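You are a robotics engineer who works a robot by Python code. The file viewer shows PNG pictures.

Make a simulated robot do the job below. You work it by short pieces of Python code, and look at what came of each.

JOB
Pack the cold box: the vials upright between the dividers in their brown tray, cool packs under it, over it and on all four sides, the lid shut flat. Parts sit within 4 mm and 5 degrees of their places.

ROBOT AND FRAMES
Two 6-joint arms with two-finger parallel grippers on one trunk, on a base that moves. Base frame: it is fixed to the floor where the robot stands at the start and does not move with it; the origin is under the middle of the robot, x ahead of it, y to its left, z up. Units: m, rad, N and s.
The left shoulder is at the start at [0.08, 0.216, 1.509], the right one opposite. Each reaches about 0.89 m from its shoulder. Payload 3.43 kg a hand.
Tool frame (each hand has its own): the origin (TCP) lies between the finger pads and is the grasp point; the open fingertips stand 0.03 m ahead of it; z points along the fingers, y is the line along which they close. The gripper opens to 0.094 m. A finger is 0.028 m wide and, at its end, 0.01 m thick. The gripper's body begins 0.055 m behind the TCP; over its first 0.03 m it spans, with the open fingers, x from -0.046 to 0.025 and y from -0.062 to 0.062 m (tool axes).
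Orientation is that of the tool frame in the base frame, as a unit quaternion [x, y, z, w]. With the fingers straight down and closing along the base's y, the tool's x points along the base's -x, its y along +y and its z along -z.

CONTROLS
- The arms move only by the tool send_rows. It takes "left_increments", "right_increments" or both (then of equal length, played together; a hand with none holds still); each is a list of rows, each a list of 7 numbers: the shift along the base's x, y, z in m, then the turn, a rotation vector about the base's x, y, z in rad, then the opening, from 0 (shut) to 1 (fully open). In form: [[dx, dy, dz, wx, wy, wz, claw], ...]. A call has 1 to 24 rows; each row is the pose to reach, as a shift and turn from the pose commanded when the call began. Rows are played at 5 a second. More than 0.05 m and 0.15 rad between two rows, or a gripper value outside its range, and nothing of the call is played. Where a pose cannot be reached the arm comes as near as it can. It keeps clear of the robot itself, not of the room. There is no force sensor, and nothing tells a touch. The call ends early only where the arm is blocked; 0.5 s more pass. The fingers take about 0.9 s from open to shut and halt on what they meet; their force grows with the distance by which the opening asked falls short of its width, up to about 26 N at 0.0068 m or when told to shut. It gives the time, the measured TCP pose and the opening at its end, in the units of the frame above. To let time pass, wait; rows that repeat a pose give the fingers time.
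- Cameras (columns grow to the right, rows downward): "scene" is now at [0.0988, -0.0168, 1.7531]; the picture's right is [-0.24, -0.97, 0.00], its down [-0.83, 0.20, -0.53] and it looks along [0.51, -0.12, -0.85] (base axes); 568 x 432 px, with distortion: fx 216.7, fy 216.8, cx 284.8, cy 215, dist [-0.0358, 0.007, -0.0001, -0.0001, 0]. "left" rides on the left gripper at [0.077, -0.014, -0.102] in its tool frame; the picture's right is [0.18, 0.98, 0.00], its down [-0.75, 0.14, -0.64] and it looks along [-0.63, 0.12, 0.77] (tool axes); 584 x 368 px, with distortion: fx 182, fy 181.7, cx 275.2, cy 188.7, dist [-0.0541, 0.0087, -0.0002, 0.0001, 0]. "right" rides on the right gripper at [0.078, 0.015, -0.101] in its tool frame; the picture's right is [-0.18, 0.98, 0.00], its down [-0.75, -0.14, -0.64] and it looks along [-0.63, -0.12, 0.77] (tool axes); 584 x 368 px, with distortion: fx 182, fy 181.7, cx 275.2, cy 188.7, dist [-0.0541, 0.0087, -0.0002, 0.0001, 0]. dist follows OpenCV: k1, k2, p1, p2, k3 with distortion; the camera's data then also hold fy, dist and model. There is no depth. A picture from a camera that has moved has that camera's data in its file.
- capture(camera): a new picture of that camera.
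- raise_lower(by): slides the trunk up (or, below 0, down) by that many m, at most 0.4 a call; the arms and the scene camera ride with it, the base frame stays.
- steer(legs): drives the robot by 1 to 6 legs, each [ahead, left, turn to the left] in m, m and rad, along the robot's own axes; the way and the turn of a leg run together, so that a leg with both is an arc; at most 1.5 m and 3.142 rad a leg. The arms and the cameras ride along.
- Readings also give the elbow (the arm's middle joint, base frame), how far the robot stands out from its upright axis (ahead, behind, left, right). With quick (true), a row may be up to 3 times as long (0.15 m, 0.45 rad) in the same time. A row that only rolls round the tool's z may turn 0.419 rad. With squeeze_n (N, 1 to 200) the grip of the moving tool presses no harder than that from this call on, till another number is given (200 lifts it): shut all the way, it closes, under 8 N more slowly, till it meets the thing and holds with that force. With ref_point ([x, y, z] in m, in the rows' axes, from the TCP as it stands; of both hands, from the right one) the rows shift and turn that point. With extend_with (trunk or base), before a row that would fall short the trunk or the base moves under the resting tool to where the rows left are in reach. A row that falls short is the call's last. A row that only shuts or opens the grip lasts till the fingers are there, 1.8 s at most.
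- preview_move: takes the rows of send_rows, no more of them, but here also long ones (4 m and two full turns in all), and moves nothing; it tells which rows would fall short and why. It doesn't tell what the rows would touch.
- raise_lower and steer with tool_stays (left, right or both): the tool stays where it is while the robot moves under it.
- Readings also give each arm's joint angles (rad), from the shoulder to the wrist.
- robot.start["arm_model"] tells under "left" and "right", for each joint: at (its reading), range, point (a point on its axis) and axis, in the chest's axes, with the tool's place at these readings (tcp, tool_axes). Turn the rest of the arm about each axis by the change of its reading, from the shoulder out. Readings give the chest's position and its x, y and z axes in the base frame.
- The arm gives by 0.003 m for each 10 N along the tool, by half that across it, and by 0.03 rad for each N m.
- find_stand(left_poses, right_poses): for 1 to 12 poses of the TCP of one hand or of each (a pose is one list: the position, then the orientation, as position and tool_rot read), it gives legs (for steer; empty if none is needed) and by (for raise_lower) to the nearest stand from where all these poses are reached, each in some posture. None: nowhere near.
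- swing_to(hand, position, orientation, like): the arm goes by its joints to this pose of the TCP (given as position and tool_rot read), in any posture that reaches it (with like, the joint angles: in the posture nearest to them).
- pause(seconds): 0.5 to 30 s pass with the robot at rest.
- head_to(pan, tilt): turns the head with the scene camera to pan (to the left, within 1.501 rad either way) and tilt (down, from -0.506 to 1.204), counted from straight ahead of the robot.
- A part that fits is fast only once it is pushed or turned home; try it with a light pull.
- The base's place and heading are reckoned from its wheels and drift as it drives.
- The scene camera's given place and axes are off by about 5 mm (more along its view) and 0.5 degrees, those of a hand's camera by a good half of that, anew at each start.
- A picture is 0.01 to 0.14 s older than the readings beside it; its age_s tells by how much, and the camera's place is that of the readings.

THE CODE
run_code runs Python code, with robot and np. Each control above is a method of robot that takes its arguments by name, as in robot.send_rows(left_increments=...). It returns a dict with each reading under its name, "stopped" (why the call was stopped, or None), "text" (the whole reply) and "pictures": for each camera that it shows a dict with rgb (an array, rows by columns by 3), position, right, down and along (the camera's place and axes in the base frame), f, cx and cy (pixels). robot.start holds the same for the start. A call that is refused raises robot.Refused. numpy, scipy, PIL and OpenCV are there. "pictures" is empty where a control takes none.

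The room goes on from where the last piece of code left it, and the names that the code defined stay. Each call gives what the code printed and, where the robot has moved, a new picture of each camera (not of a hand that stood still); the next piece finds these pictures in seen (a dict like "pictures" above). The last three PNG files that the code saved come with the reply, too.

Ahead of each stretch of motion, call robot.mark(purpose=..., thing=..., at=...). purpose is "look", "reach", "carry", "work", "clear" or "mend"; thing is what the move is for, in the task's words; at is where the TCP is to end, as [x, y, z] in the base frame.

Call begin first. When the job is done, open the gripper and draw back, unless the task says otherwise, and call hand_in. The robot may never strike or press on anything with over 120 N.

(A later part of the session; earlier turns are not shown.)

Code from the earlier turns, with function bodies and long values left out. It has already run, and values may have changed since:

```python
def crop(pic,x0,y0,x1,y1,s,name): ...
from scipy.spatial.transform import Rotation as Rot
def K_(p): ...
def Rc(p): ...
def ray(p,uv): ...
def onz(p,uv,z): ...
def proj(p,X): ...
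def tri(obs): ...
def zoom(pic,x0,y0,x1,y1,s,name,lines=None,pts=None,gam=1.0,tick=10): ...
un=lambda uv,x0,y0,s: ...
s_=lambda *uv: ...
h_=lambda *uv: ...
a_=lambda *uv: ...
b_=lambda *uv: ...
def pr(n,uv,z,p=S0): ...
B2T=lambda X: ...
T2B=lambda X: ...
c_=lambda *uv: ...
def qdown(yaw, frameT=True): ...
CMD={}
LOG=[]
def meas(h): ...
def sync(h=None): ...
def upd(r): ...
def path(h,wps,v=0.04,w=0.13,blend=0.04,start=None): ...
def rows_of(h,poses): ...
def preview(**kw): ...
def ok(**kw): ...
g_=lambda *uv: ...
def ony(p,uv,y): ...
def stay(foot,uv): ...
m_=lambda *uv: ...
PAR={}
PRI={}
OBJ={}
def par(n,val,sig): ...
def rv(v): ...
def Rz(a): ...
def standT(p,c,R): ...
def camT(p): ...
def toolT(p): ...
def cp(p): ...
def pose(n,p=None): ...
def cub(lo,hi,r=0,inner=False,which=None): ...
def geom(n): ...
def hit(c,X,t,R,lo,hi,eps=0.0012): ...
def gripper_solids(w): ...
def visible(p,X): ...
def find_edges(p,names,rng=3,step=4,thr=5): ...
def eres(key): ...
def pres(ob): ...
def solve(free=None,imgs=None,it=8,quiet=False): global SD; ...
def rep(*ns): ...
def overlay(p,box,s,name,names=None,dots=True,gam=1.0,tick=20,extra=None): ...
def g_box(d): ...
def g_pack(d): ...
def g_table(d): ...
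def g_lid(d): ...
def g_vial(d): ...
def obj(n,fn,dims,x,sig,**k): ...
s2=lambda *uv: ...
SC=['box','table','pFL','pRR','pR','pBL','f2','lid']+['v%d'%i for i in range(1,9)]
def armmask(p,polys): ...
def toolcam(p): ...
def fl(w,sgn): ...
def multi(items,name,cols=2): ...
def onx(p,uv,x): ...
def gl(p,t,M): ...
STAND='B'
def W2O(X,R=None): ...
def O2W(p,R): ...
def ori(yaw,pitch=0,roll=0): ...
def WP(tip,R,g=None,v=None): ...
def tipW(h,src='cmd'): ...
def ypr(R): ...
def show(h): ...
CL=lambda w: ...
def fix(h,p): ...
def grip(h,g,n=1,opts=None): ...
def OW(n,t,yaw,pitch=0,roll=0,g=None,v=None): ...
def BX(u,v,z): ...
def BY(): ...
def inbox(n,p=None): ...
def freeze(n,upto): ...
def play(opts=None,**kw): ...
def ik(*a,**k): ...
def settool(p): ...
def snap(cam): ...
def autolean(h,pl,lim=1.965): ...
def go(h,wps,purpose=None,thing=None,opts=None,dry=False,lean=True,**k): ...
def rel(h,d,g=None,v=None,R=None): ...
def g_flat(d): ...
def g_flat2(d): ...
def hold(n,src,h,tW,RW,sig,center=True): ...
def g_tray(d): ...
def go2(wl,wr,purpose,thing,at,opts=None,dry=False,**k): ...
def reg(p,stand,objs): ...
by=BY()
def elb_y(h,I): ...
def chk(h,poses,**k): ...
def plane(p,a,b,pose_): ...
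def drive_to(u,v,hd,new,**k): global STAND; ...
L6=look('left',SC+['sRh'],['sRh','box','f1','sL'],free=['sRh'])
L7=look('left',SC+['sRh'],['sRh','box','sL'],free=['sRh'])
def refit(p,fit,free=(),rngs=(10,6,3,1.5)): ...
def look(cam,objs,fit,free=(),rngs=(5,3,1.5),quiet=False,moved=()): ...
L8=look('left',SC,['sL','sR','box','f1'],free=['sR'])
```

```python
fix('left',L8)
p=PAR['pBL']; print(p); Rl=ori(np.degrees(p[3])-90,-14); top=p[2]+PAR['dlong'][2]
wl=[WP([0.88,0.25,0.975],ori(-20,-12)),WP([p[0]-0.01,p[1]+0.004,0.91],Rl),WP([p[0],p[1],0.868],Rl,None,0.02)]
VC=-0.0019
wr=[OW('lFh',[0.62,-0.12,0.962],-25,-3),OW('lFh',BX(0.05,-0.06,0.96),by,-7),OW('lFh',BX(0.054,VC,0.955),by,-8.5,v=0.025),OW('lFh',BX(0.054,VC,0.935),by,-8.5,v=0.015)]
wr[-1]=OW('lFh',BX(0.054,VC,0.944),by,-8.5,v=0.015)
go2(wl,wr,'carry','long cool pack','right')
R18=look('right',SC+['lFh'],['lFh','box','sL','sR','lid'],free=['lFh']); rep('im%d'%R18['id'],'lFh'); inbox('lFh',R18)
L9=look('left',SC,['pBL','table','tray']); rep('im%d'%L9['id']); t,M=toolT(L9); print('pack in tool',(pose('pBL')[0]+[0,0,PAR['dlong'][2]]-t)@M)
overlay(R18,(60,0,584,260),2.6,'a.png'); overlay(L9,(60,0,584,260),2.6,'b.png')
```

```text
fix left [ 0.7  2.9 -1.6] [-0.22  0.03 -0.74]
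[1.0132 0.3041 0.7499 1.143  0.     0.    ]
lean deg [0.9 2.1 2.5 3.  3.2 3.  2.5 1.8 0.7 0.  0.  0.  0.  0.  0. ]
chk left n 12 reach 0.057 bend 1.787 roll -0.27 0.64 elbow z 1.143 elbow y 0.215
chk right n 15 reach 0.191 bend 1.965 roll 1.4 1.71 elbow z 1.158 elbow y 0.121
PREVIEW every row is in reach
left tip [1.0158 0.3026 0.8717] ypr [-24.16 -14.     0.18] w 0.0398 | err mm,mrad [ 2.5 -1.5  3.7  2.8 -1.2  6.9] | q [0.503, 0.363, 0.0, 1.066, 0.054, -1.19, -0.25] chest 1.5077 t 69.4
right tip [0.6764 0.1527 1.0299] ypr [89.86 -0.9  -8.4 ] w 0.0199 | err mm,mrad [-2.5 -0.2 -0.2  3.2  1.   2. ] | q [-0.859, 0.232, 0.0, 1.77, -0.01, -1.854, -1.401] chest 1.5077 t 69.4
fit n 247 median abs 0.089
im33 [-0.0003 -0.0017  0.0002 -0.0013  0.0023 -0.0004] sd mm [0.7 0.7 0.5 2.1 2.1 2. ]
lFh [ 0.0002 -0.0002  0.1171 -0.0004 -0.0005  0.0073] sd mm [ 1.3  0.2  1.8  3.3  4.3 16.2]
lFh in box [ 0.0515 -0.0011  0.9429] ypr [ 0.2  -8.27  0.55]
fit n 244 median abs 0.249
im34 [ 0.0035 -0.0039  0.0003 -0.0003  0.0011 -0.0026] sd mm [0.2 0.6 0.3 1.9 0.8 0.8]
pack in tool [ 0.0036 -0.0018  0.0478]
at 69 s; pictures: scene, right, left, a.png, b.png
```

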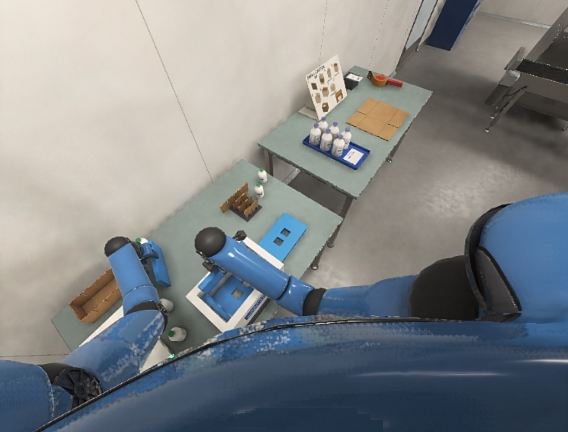

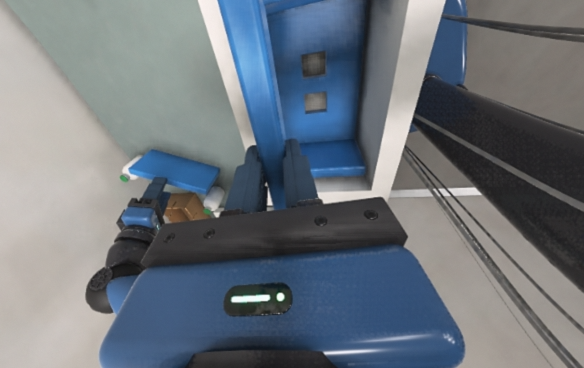

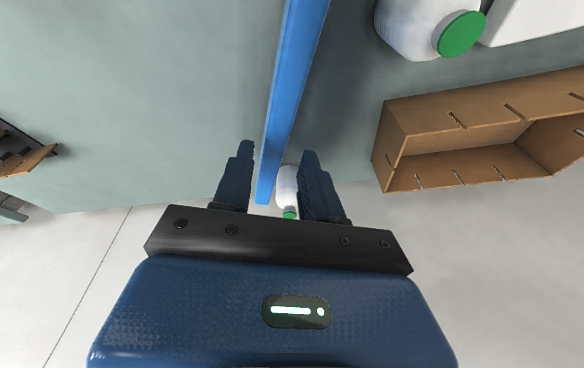

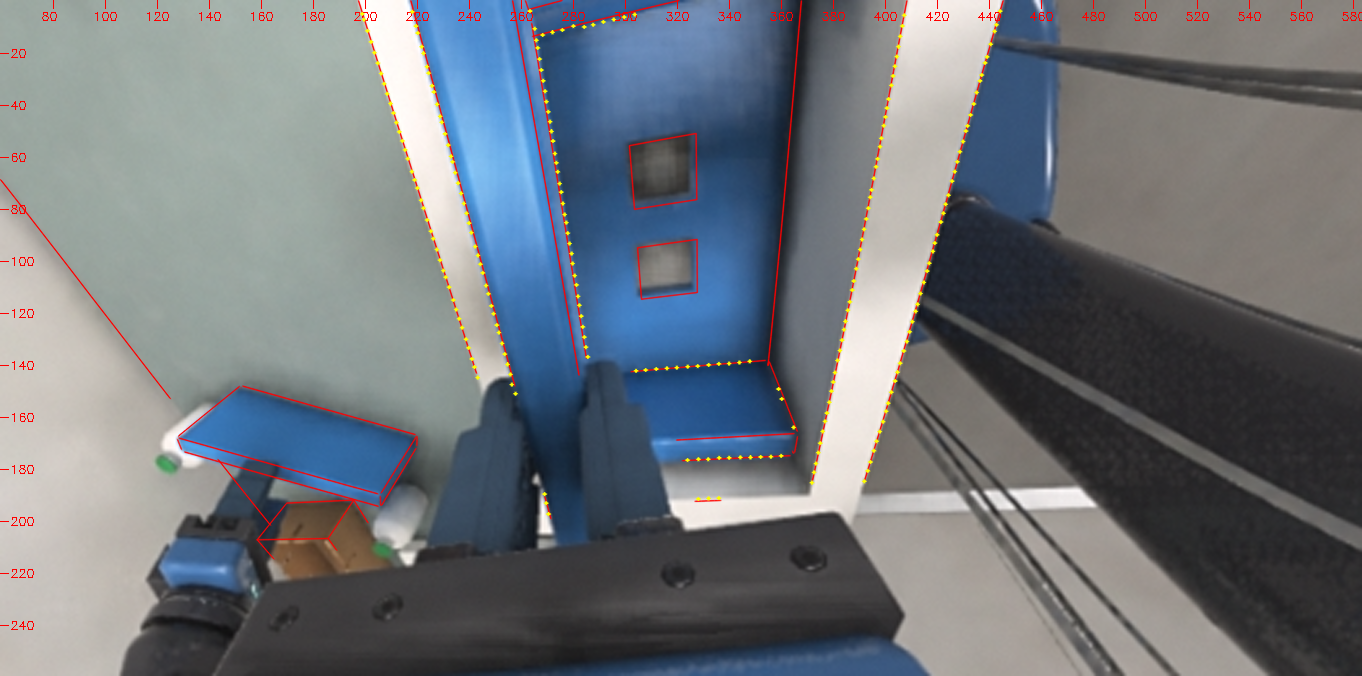

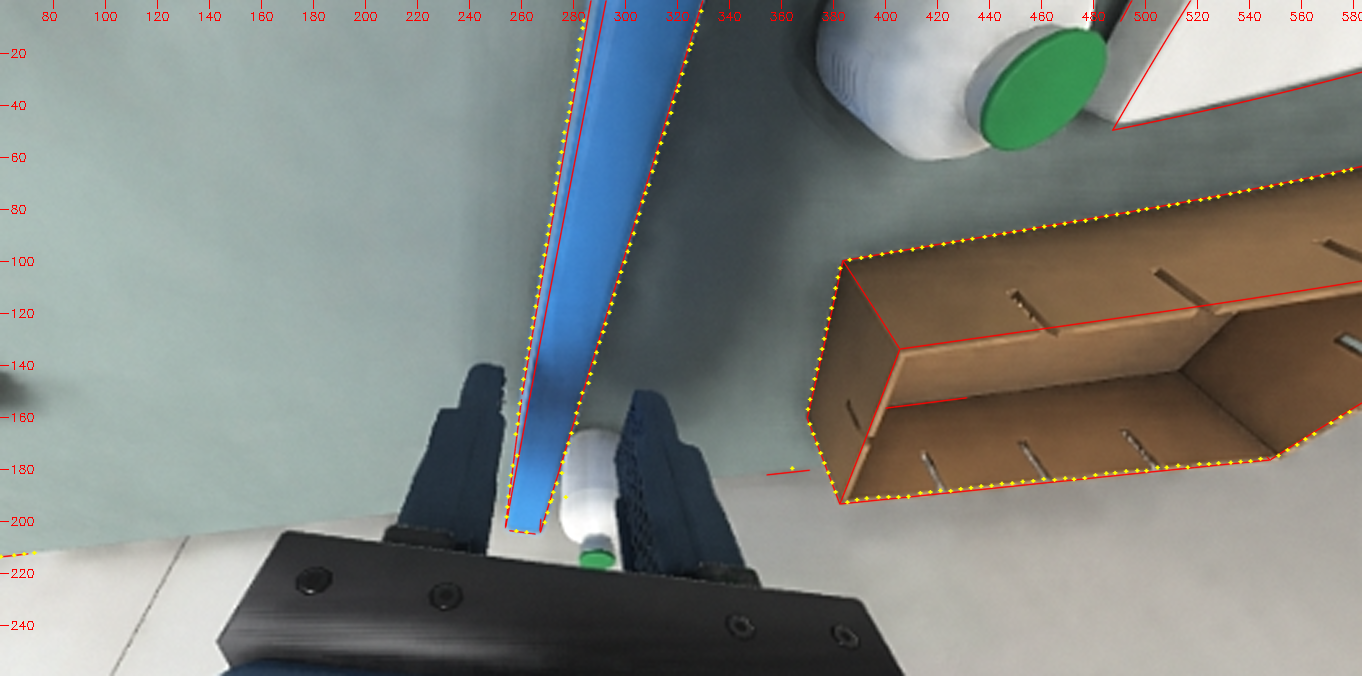

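```python
t,M=pose('lFh',R18); a=Rot.from_matrix(M)
obj('tmp',g_pack,'dlong',np.r_[t,0,0,0],[.001,.004,.001,0,0,0]); 
def pose(n,p=None):
    o=OBJ[n]; x=PAR[n]; R=Rz(x[3])@rv([x[4],x[5],0])@o.get('R0',np.eye(3)); t=x[:3].copy()
    if o.get('hand'):
        c,M=toolT(p); return c+M@t,M@R
    return t,R
OBJ['tmp']['R0']=M
S7=look('scene',SC+['tmp'],['box','f1','table','sL'],rngs=(2,1.5))
overlay(S7,(180,220,290,320),12,'a.png',names=['tmp','box','sL','sR'],dots=False); zoom(S7,180,220,290,320,12,'b.png',gam=0.8)
```

```text
fit n 253 median abs 0.27
at 69 s; pictures: a.png, b.png
```

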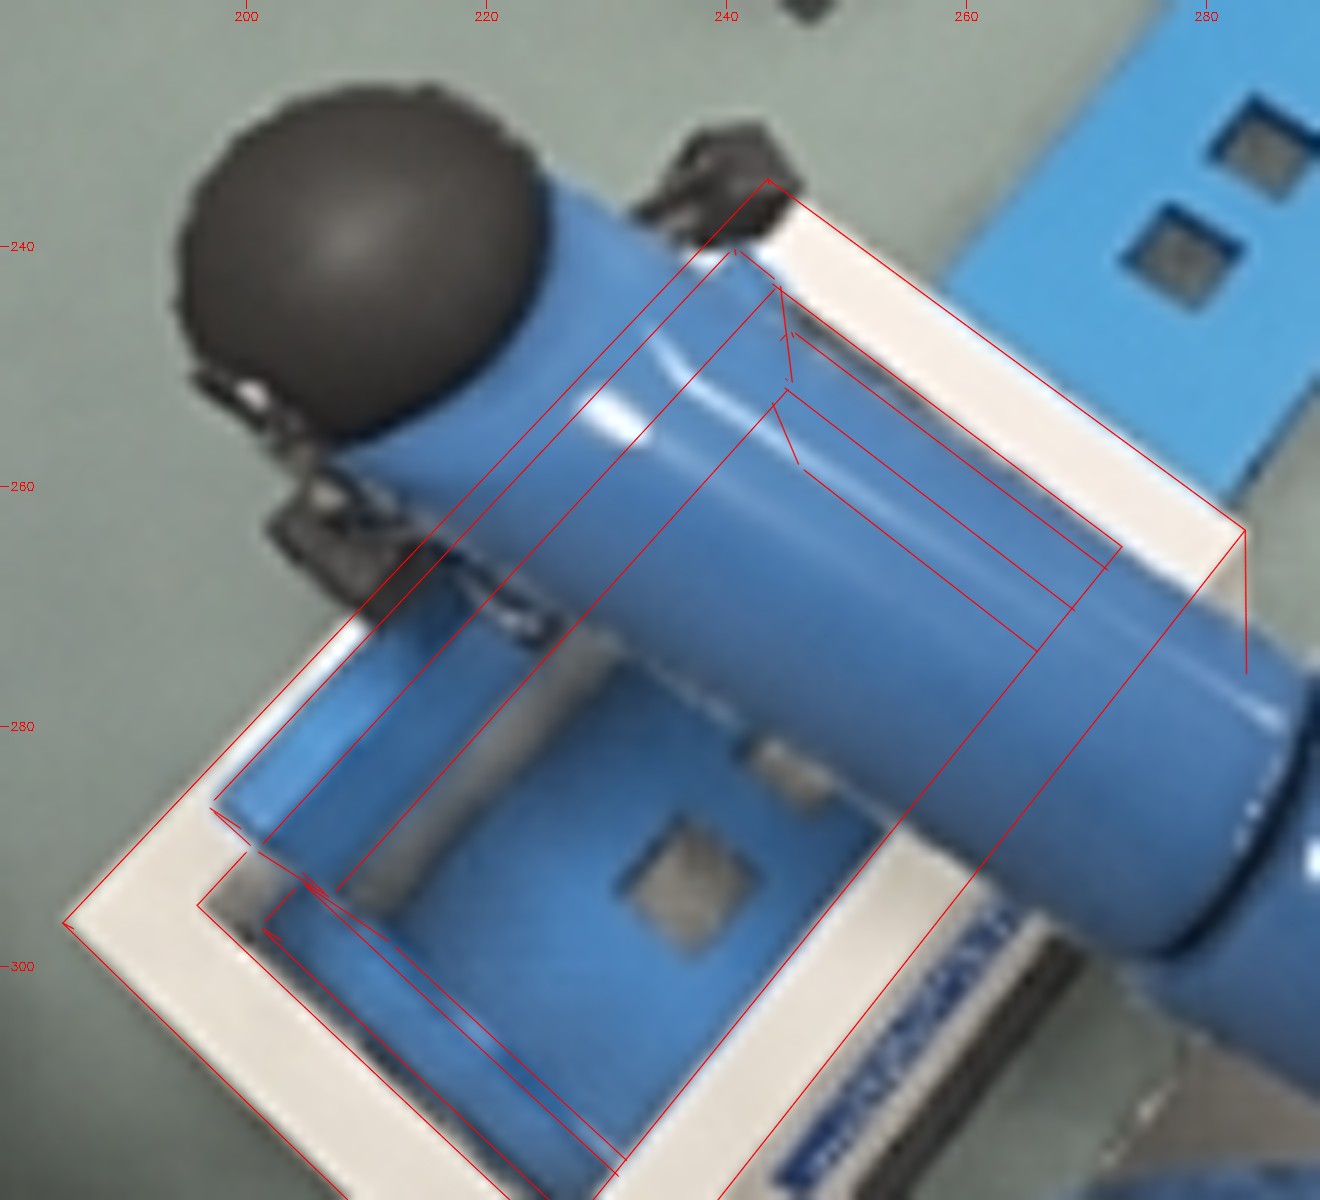

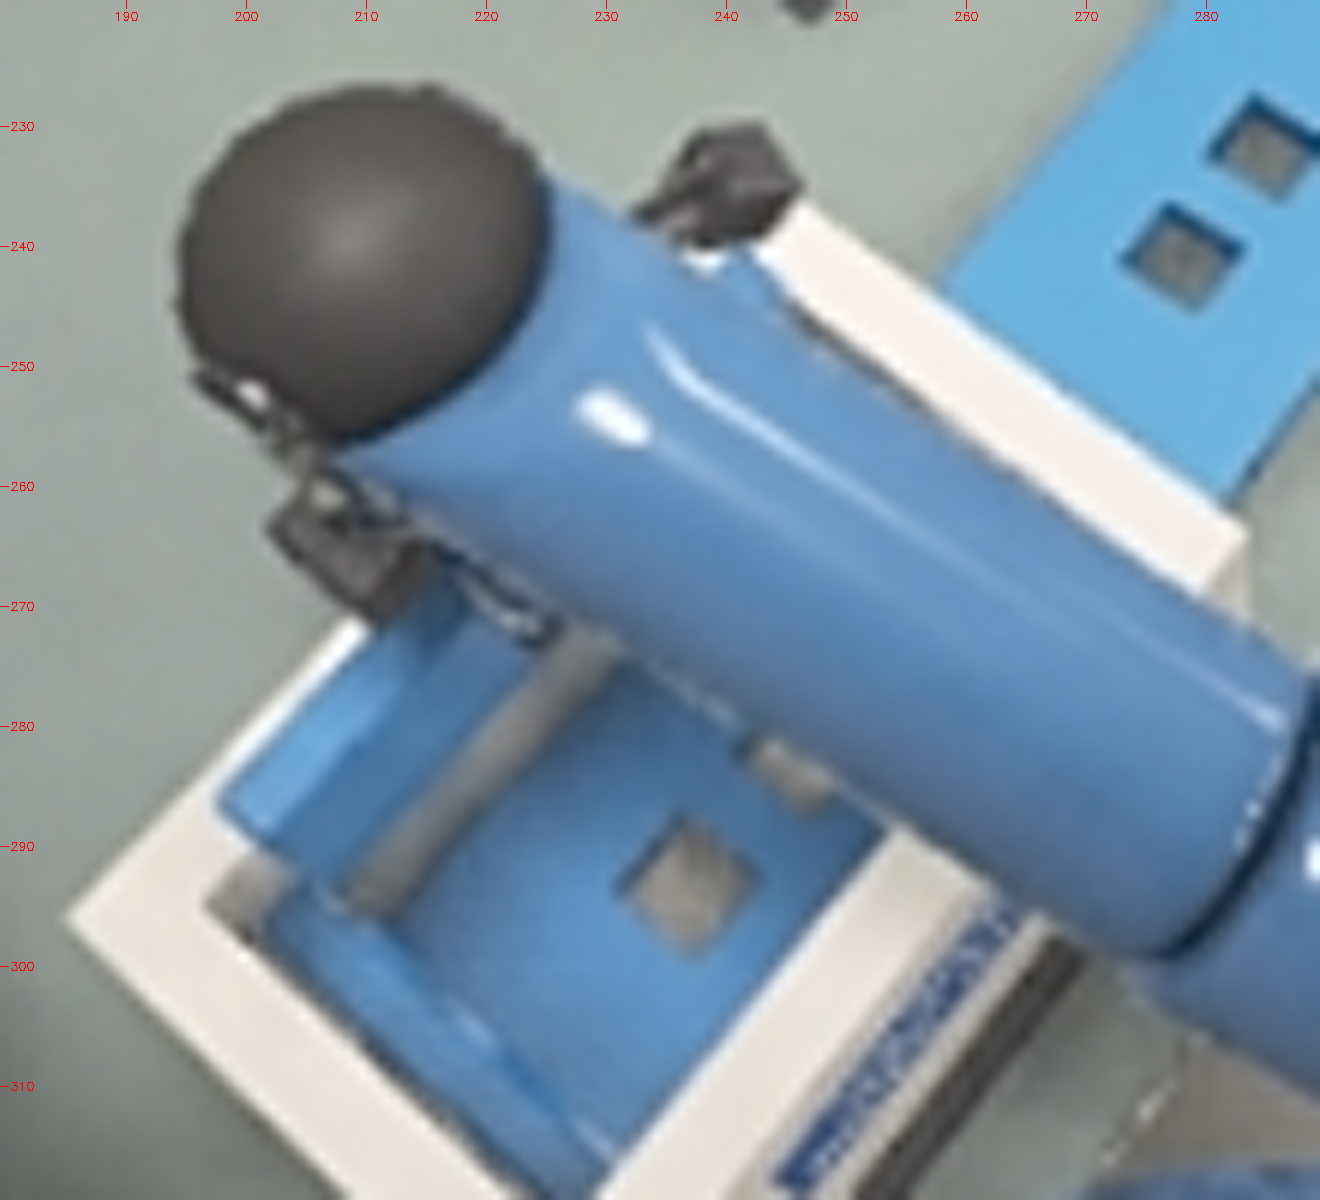

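```python
PAR['lFh'][:]=[0.0002,-0.0002,0.1175,0,0,0]; PRI['lFh']=(PAR['lFh'].copy(),np.array([.001,.0005,.0005,.01,.01,.02]))
fix('right',R18)
go('right',[OW('lFh',BX(0.055,VC,0.908),by,-8.8,v=0.018),OW('lFh',BX(0.056,VC,0.887),by,-8.8,v=0.008)],'carry','long cool pack')
R19=look('right',SC+['lFh'],['lFh','box','sL','sR'],free=['lFh']); rep('im%d'%R19['id'],'lFh'); x,a=inbox('lFh',R19)
overlay(R19,(160,0,484,220),3.5,'a.png')
assert abs(PAR['lFh'][5])<0.03 and abs(x[2]-0.887)<0.004
fix('right',R19)
go('right',[OW('lFh',BX(0.059,VC,0.84),by,-8.8,v=0.025),OW('lFh',BX(0.0645,VC,0.812),by,-8.8,v=0.015)],'carry','long cool pack')
R20=look('right',SC+['lFh'],['lFh','box','sL','sR'],free=['lFh']); rep('im%d'%R20['id'],'lFh'); x,a=inbox('lFh',R20)
overlay(R20,(100,0,524,220),3,'b.png')
```

```text
fix right [-2.2  0.2 -1.1] [ 0.29 -0.24  0.17]
chk right n 6 reach 0.16 bend 1.819 roll 1.39 1.4 elbow z 1.161 elbow y 0.126
PREVIEW every row is in reach
right tip [0.6816 0.1549 0.9766] ypr [89.47  0.05 -8.97] w 0.0199 | err mm,mrad [ 1.2  1.1  3.1 -0.8 -2.9 -4.2] | q [-0.871, 0.204, 0.0, 1.634, -0.03, -1.684, -1.386] chest 1.5077 t 71.0
fit n 265 median abs 0.077
im36 [-0.0008 -0.0005  0.001  -0.0007  0.0024 -0.0018] sd mm [0.5 0.5 0.4 1.9 2.  1.9]
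lFh [ 0.0002 -0.0002  0.1175 -0.0002 -0.0044 -0.0014] sd mm [ 0.8  0.2  0.5  3.2  2.8 16.2]
lFh in box [ 0.0562 -0.0002  0.8886] ypr [ 0.04 -8.62  0.01]
fix right [0.1 1.8 1.6] [ 0.02  0.06 -0.07]
chk right n 5 reach 0.108 bend 1.634 roll 1.39 1.39 elbow z 1.161 elbow y 0.126
PREVIEW every row is in reach
right tip [0.6879 0.1537 0.9006] ypr [89.54  0.02 -9.14] w 0.0199 | err mm,mrad [-0.6 -0.2  2.2  0.9 -1.5 -2.6] | q [-0.864, 0.218, 0.0, 1.374, -0.03, -1.436, -1.386] chest 1.5077 t 72.4
fit n 262 median abs 0.165
im37 [ 0.0004 -0.0011  0.0013  0.0042 -0.0005 -0.0001] sd mm [0.3 0.5 0.4 1.6 1.4 1.8]
lFh [ 0.0004 -0.0003  0.1175 -0.0023 -0.0009  0.0056] sd mm [ 0.8  0.2  0.5  3.1  2.8 16. ]
lFh in box [ 0.0637 -0.0031  0.8114] ypr [-0.07 -8.83 -0.52]
at 72 s; pictures: scene, right, a.png, b.png
```

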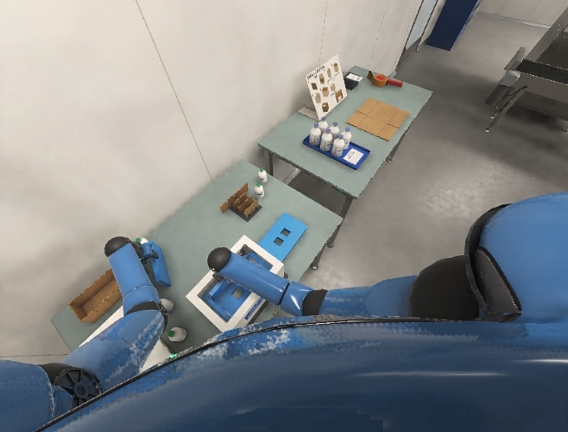

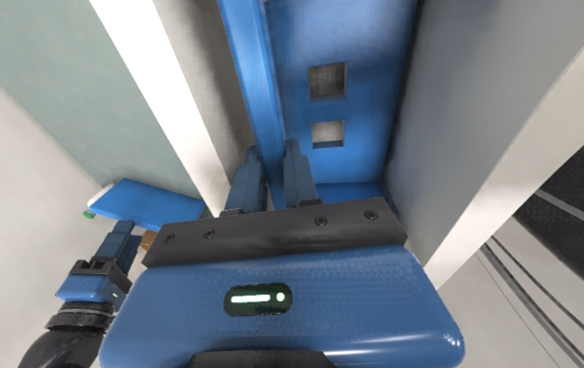

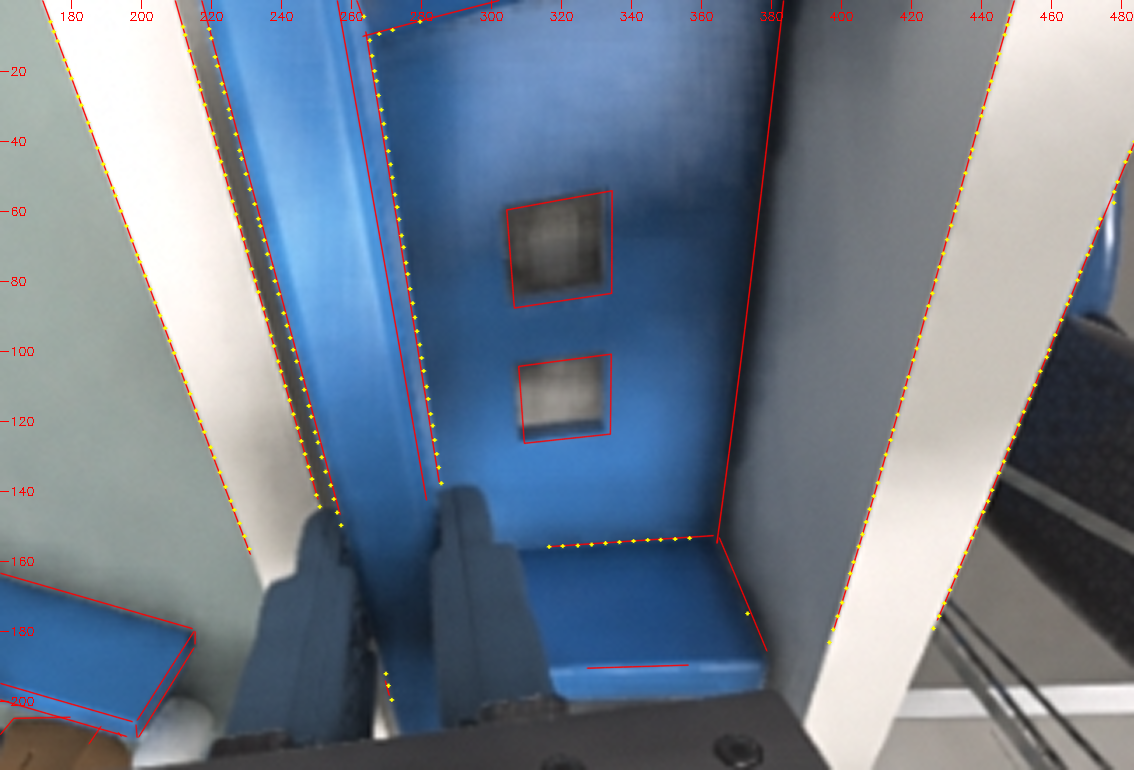

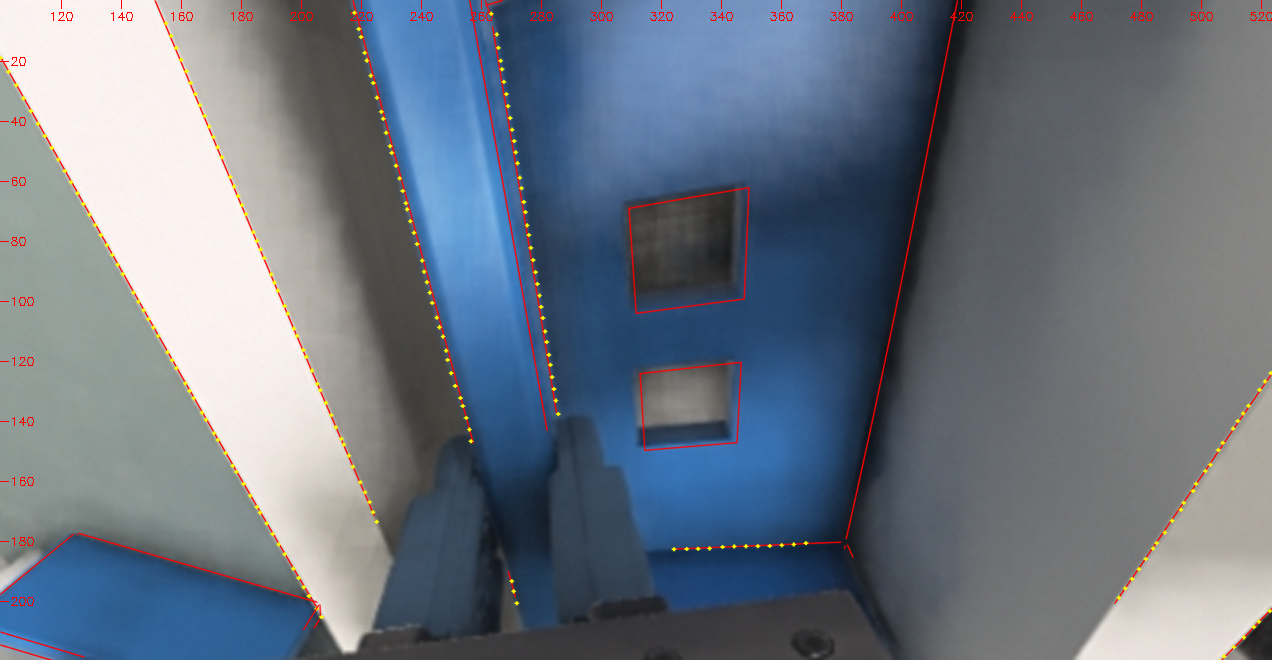

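```python
fix('right',R20)
go('right',[OW('lFh',BX(0.066,VC-0.0005,0.806),by,-8.8,-0.2,v=0.006),OW('lFh',BX(0.066,VC-0.0005,0.8003),by,-8.8,-0.2,v=0.005)],'carry','long cool pack')
robot.mark(purpose='clear',thing='long cool pack',at=[float(x) for x in CMD['right'][0]+[0,0,0.08]])
grip('right',CL(0.0245))
go('right',[rel('right',[0,0,0.022],None,0.008),rel('right',[-0.005,0,0.06],None,0.025),WP(BX(-0.01,-0.07,0.99),ori(75,0,0),CL(0.03))],'clear','long cool pack')
obj('lF',g_pack,'dlong',np.r_[BX(0.065,VC,0.7986),PAR['box'][3],0,0],[.004,.003,.001,.03,0,0]); SC.append('lF')
R21=look('right',SC,['sL','sR','lF','box'],free=['lF']); inbox('lF')
overlay(R21,(100,0,524,240),3.2,'a.png')
```

```text
fix right [-0.6 -0.9 -0.6] [-0.2   0.1   0.17]
chk right n 4 reach 0.098 bend 1.423 roll 1.39 1.39 elbow z 1.163 elbow y 0.123
PREVIEW every row is in reach
right tip [0.6906 0.1532 0.8902] ypr [89.56 -0.2  -9.02] w 0.0199 | err mm,mrad [ 0.3 -0.1  3.5  1.1 -2.9 -0.8] | q [-0.86, 0.229, 0.0, 1.326, -0.026, -1.398, -1.388] chest 1.5077 t 73.5
right tip [0.6922 0.1542 0.8894] ypr [89.58 -0.41 -9.31] w 0.025 | err mm,mrad [ 1.9  1.   2.7  4.7 -8.  -0.5] | q [-0.86, 0.227, 0.0, 1.326, -0.024, -1.395, -1.388] chest 1.5083 t 74.8
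chk right n 8 reach 0.101 bend 1.904 roll 1.29 1.39 elbow z 1.156 elbow y 0.124
PREVIEW every row is in reach
right tip [0.6271 0.0848 0.9939] ypr [75.12 -0.45 -0.37] w 0.03 | err mm,mrad [-0.5 -1.   3.9  5.9 -8.3  2. ] | q [-0.702, 0.143, 0.0, 1.777, 0.005, -1.911, -1.295] chest 1.5082 t 76.8
fit n 316 median abs 0.153
lF in box [ 0.0668 -0.0006  0.7983] ypr [0. 0. 0.]
at 77 s; pictures: scene, right, a.png
```

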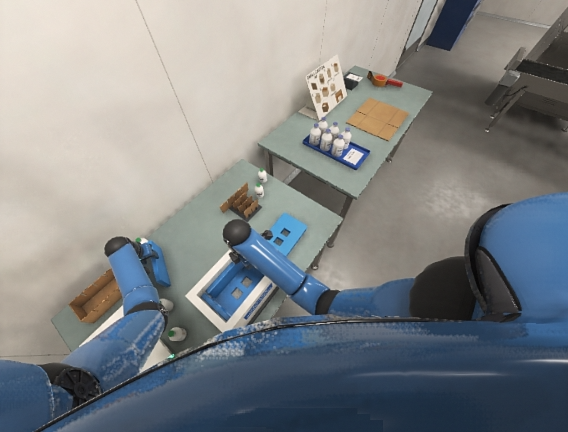

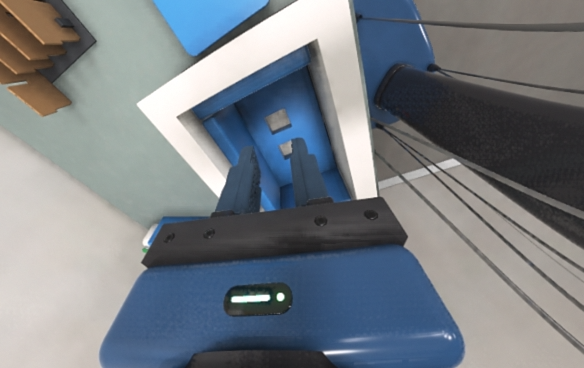

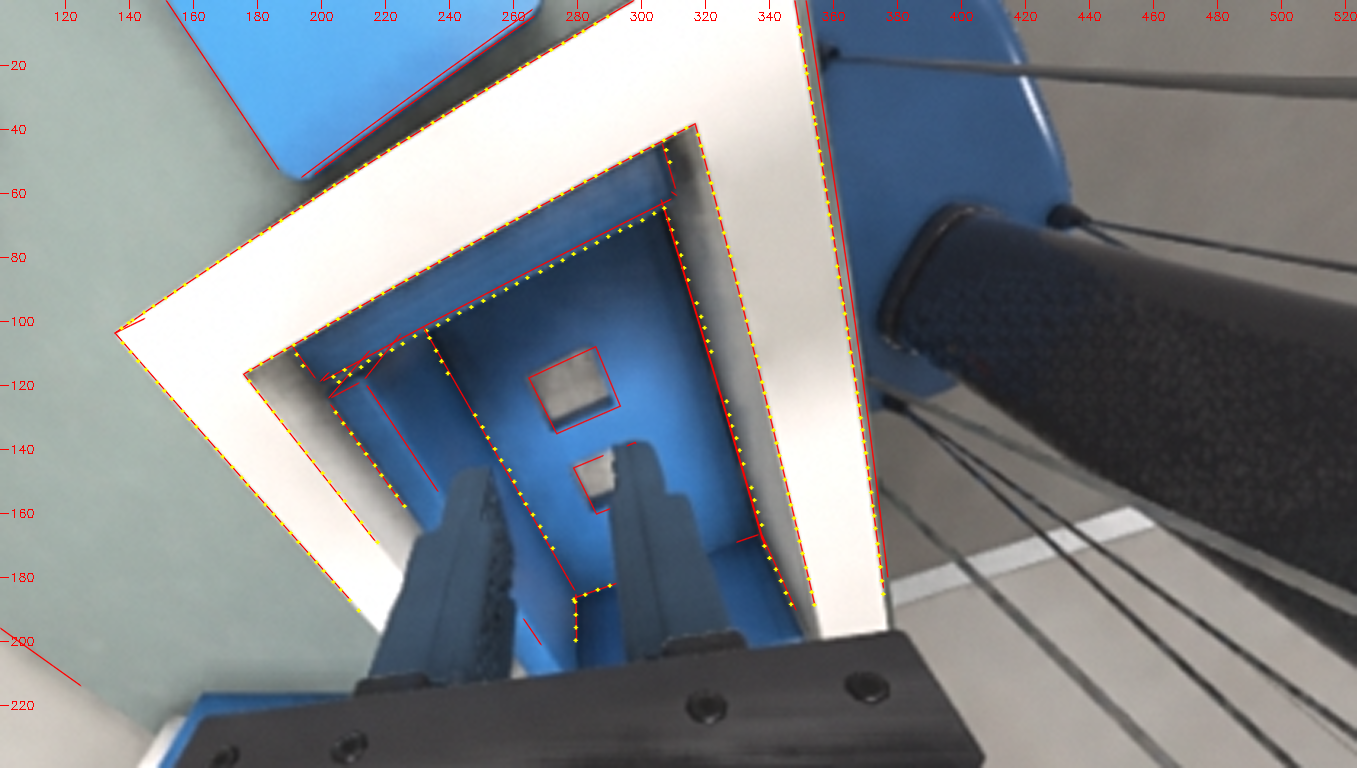

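```python
fix('right',R21); 
solve(free=['pBL','tray','dtray','dlong','im%d'%L9['id']]); rep('pBL','tray','dtray','dlong','im%d'%L9['id']); fix('left',L9)
p=PAR['pBL']; Rl=ori(np.degrees(p[3])-90,-14); top=p[2]+PAR['dlong'][2]
wl=[WP([p[0],p[1],top-0.0135],Rl,None,0.01)]
wr=[WP([0.55,-0.12,1.0],ori(55)),WP([0.35,-0.27,1.0],ori(38))]
go2(wl,wr,'reach','long cool pack','left')
L10=look('left',SC,['pBL','tray']); fix('left',L10)
tW,RW=tipW('left'); grip('left',0)
hold('lNh','pBL','left',tW,RW,[.001,.0005,.0005,.01,.01,.02])
y0=np.degrees(p[3])
wl=[OW('lNh',[p[0],p[1],0.79],y0,v=0.025),OW('lNh',[p[0]-0.02,p[1]-0.01,0.88],y0-5,v=0.035),OW('lNh',[0.88,0.22,0.965],y0-35),OW('lNh',BX(0.03,VC,0.962),by,0),OW('lNh',BX(-0.045,VC,0.955),by,3,v=0.025),OW('lNh',BX(-0.052,VC,0.92),by,7,v=0.015)]
go('left',wl,'carry','long cool pack')
L11=look('left',SC+['lNh'],['lNh','box','sL','sR','lF','f1'],free=['lNh']); rep('im%d'%L11['id'],'lNh'); inbox('lNh',L11)
overlay(L11,(60,0,524,240),3,'a.png')
```

```text
fix right [-2.2 -0.7  2.5] [ 0.34 -0.4  -0.45]
fit n 1330 median abs 0.14
pBL [1.0132 0.3041 0.7499 1.144  0.     0.    ] sd mm [0.3 0.2 0.3 1.7 0.  0. ]
tray [ 1.1035  0.5361  0.7494 -0.0004  0.      0.    ] sd mm [0.4 0.2 0.4 2.5 0.  0. ]
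dtray [0.0533 0.1046 0.0697 0.003 ] sd mm [0.3 0.2 0.5 0. ]
dlong [0.0194 0.206  0.1007 0.003 ] sd mm [0.1 0.4 0.2 0. ]
im34 [ 0.0033 -0.0038  0.0002 -0.001   0.0016 -0.002 ] sd mm [0.3 0.6 0.5 2.  1.  0.9]
fix left [-0.   1.8  0.9] [ 0.52 -0.06  0.34]
lean deg [0.  0.  0.  0.  0.  0.  0.  0.  0.  0.2 0.  0.  0. ]
chk left n 5 reach 0.036 bend 1.157 roll -0.28 -0.26 elbow z 1.184 elbow y 0.296
chk right n 13 reach 0.201 bend 1.965 roll 1.31 1.88 elbow z 1.147 elbow y 0.166
PREVIEW every row is in reach
left tip [1.0163 0.2991 0.84  ] ypr [-24.64 -13.84   0.31] w 0.0398 | err mm,mrad [ 3.1 -5.   2.9  5.9  0.4 -2. ] | q [0.497, 0.412, 0.0, 0.88, 0.059, -1.054, -0.264] chest 1.5082 t 79.8
right tip [ 0.352  -0.2682  1.001 ] ypr [37.52  0.36 -0.06] w 0.03 | err mm,mrad [ 2.   1.8  1.  -4.6  4.3 -8.3] | q [0.525, 0.065, 0.0, 1.899, -0.007, -1.96, -1.871] chest 1.5082 t 79.8
fit n 221 median abs 0.158
fix left [ 0.7 -1.1 -1.3] [-0.07 -0.02  0.37]
left tip [1.0165 0.2991 0.8397] ypr [-25.15 -13.78   0.22] w 0.0198 | err mm,mrad [  2.6  -3.9   3.9  -0.7   4.9 -11.5] | q [0.499, 0.414, 0.0, 0.874, 0.063, -1.052, -0.274] chest 1.5082 t 80.5
lNh [0.0219 0.     0.1131]
chk left n 20 reach 0.045 bend 1.924 roll -0.66 -0.26 elbow z 1.144 elbow y 0.216
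PREVIEW every row is in reach
left tip [0.5975 0.1507 1.0106] ypr [-89.11 -14.04  -7.14] w 0.0197 | err mm,mrad [ 1.6 -2.2  5.3 -2.1  5.  -9.9] | q [-0.325, -0.29, 0.0, 2.246, 0.241, -1.803, -0.485] chest 1.5082 t 85.0
fit n 424 median abs 0.173
im40 [ 0.0012 -0.0047 -0.0019 -0.0002  0.002  -0.0067] sd mm [0.4 0.4 0.3 1.3 1.4 1.7]
lNh [ 0.0219  0.0001  0.1131 -0.0049 -0.0001 -0.    ] sd mm [ 1.   0.2  0.5  3.3  3.2 14.2]
lNh in box [-0.051 -0.     0.922] ypr [-0.08  7.64 -0.3 ]
at 85 s; pictures: scene, right, left, a.png
```

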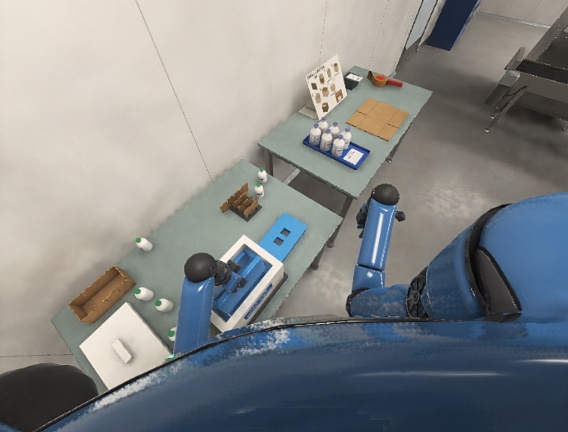

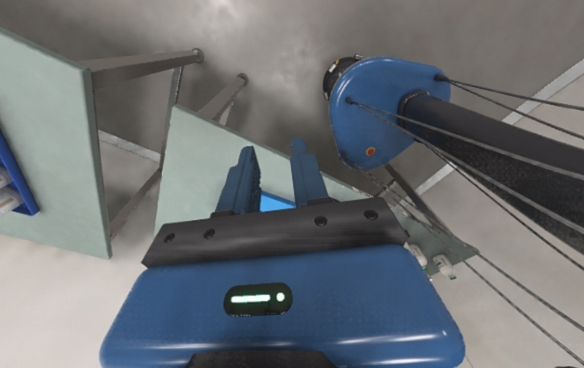

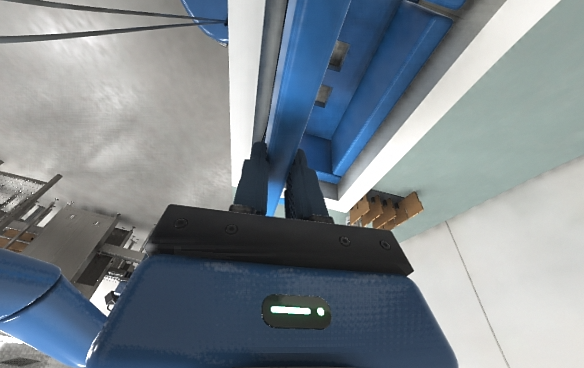

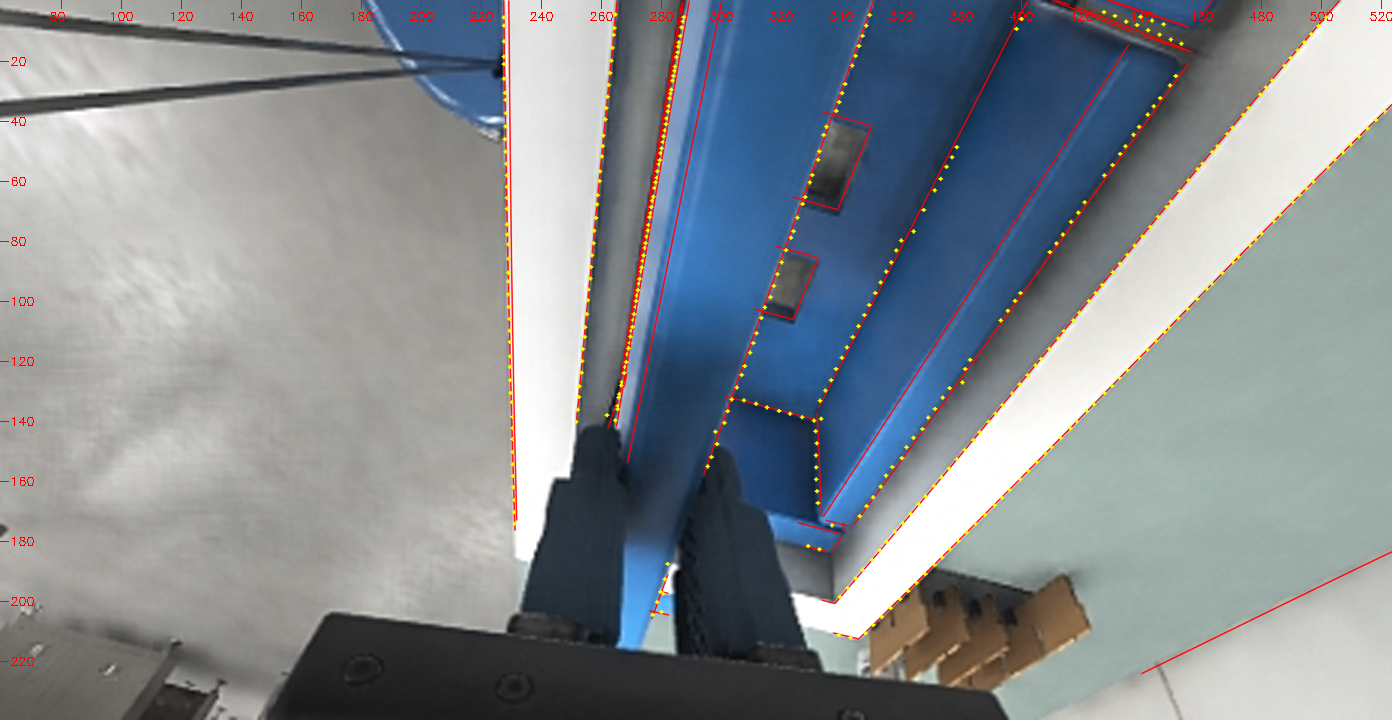

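```python
t,M=pose('lNh',L11); obj('tmp',g_pack,'dlong',np.r_[t,0,0,0],0,R0=M)
S8=look('scene',SC+['tmp'],['box','f1','table','sR'],rngs=(2,1.5))
overlay(S8,(180,225,290,330),11,'a.png',names=['tmp','sL','sR','lF'],dots=False)
```

```text
fit n 275 median abs 0.262
at 85 s; pictures: a.png
```

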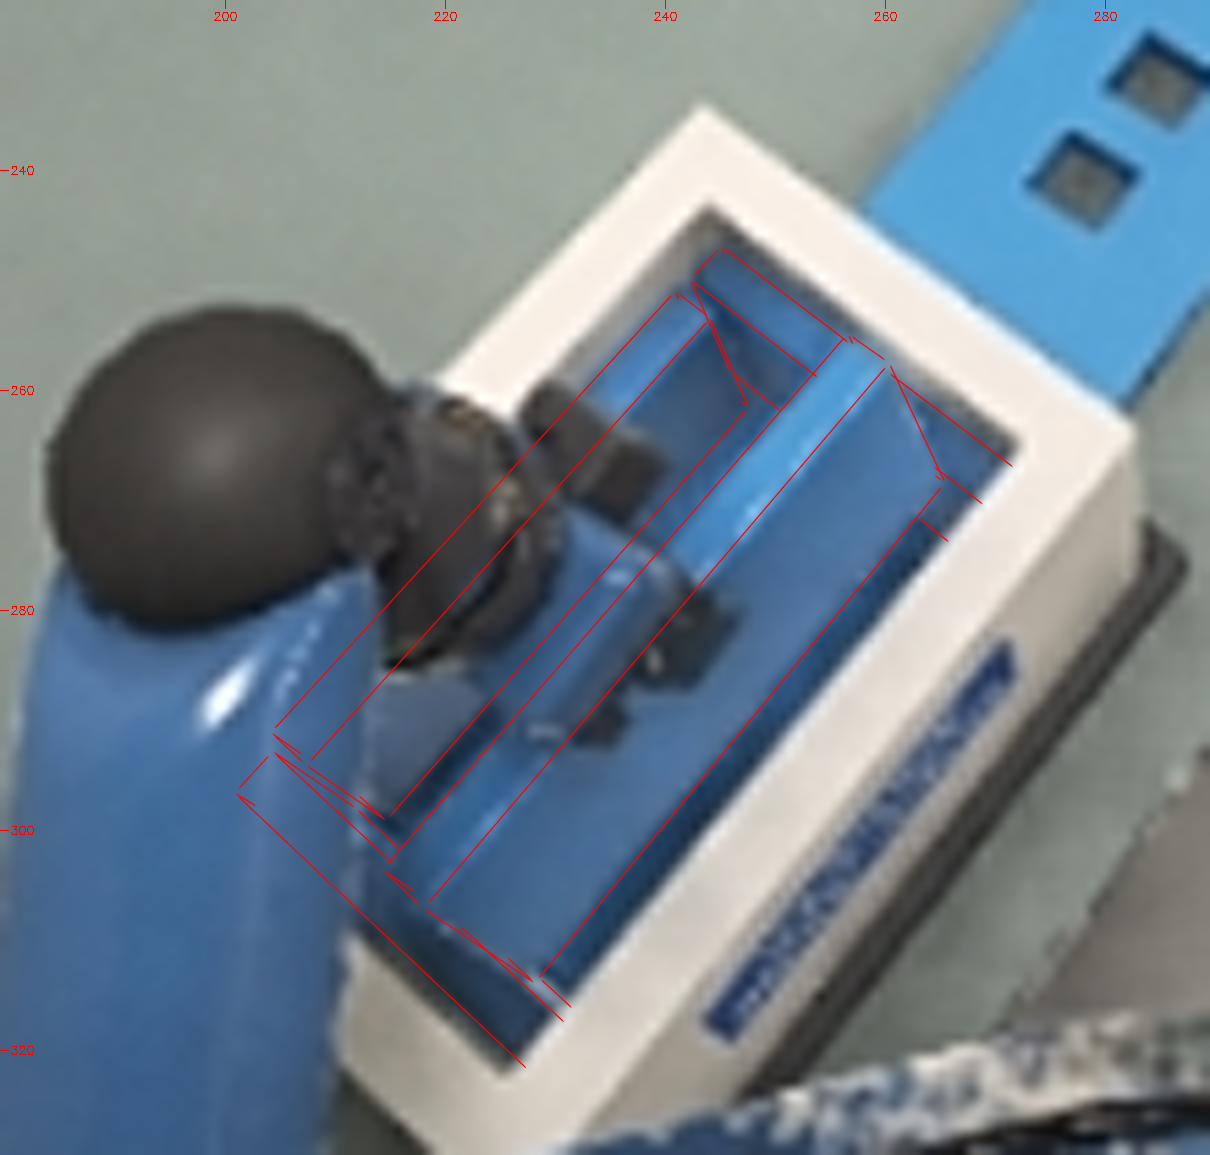

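```python
fix('left',L11); VC=-0.0022
go('left',[OW('lNh',BX(-0.053,VC,0.908),by,8.5,v=0.008),OW('lNh',BX(-0.055,VC,0.887),by,8.8,v=0.008)],'carry','long cool pack')
L12=look('left',SC+['lNh'],['lNh','box','sR','lF'],free=['lNh']); rep('im%d'%L12['id'],'lNh'); x,a=inbox('lNh',L12)
overlay(L12,(160,0,484,220),3.5,'a.png')
assert abs(PAR['lNh'][5])<0.03 and abs(x[2]-0.887)<0.004
fix('left',L12)
go('left',[OW('lNh',BX(-0.059,VC,0.84),by,8.8,v=0.025),OW('lNh',BX(-0.0645,VC,0.812),by,8.8,v=0.015)],'carry','long cool pack')
L13=look('left',SC+['lNh'],['lNh','box','sR','lF'],free=['lNh']); rep('im%d'%L13['id'],'lNh'); x,a=inbox('lNh',L13)
overlay(L13,(100,0,584,220),2.8,'b.png')
```

```text
fix left [1.8 2.3 1.9] [-0.17 -0.31 -0.6 ]
chk left n 6 reach 0.29 bend 1.789 roll -0.53 -0.51 elbow z 1.151 elbow y 0.237
PREVIEW every row is in reach
left tip [0.5955 0.1481 0.9738] ypr [-88.85 -13.6   -8.14] w 0.0197 | err mm,mrad [ 0.1 -4.6  1.8  5.4 -8.2 -5. ] | q [-0.333, -0.298, 0.0, 2.142, 0.243, -1.705, -0.497] chest 1.5082 t 86.5
fit n 439 median abs 0.266
im42 [ 0.0008 -0.0037 -0.0002  0.0008  0.0058 -0.0028] sd mm [0.3 0.3 0.2 1.3 1.3 1.5]
lNh [ 0.0219  0.0004  0.1131 -0.0023 -0.0037 -0.0051] sd mm [ 1.   0.2  0.5  3.5  3.3 14.6]
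lNh in box [-0.0544 -0.0049  0.8866] ypr [0.01 8.01 0.14]
fix left [-0.5 -3.3 -0.3] [-0.1   0.41  0.59]
chk left n 5 reach 0.231 bend 1.656 roll -0.55 -0.52 elbow z 1.152 elbow y 0.239
PREVIEW every row is in reach
left tip [0.5856 0.1498 0.8994] ypr [-88.49 -13.74  -9.16] w 0.0197 | err mm,mrad [-0.3 -2.5  2.4 -2.6  4.9 -3.7] | q [-0.339, -0.319, 0.0, 1.918, 0.258, -1.471, -0.548] chest 1.5082 t 87.8
fit n 356 median abs 0.088
im43 [ 0.0004 -0.0038 -0.001  -0.0007  0.0028 -0.005 ] sd mm [0.2 0.2 0.2 1.1 1.2 1.4]
lNh [ 0.0219 -0.0002  0.1131 -0.0039  0.0007  0.0011] sd mm [ 1.   0.2  0.5  3.2  3.2 14. ]
lNh in box [-0.065  -0.002   0.8116] ypr [-0.17  9.47  0.12]
at 88 s; pictures: scene, left, a.png, b.png
```

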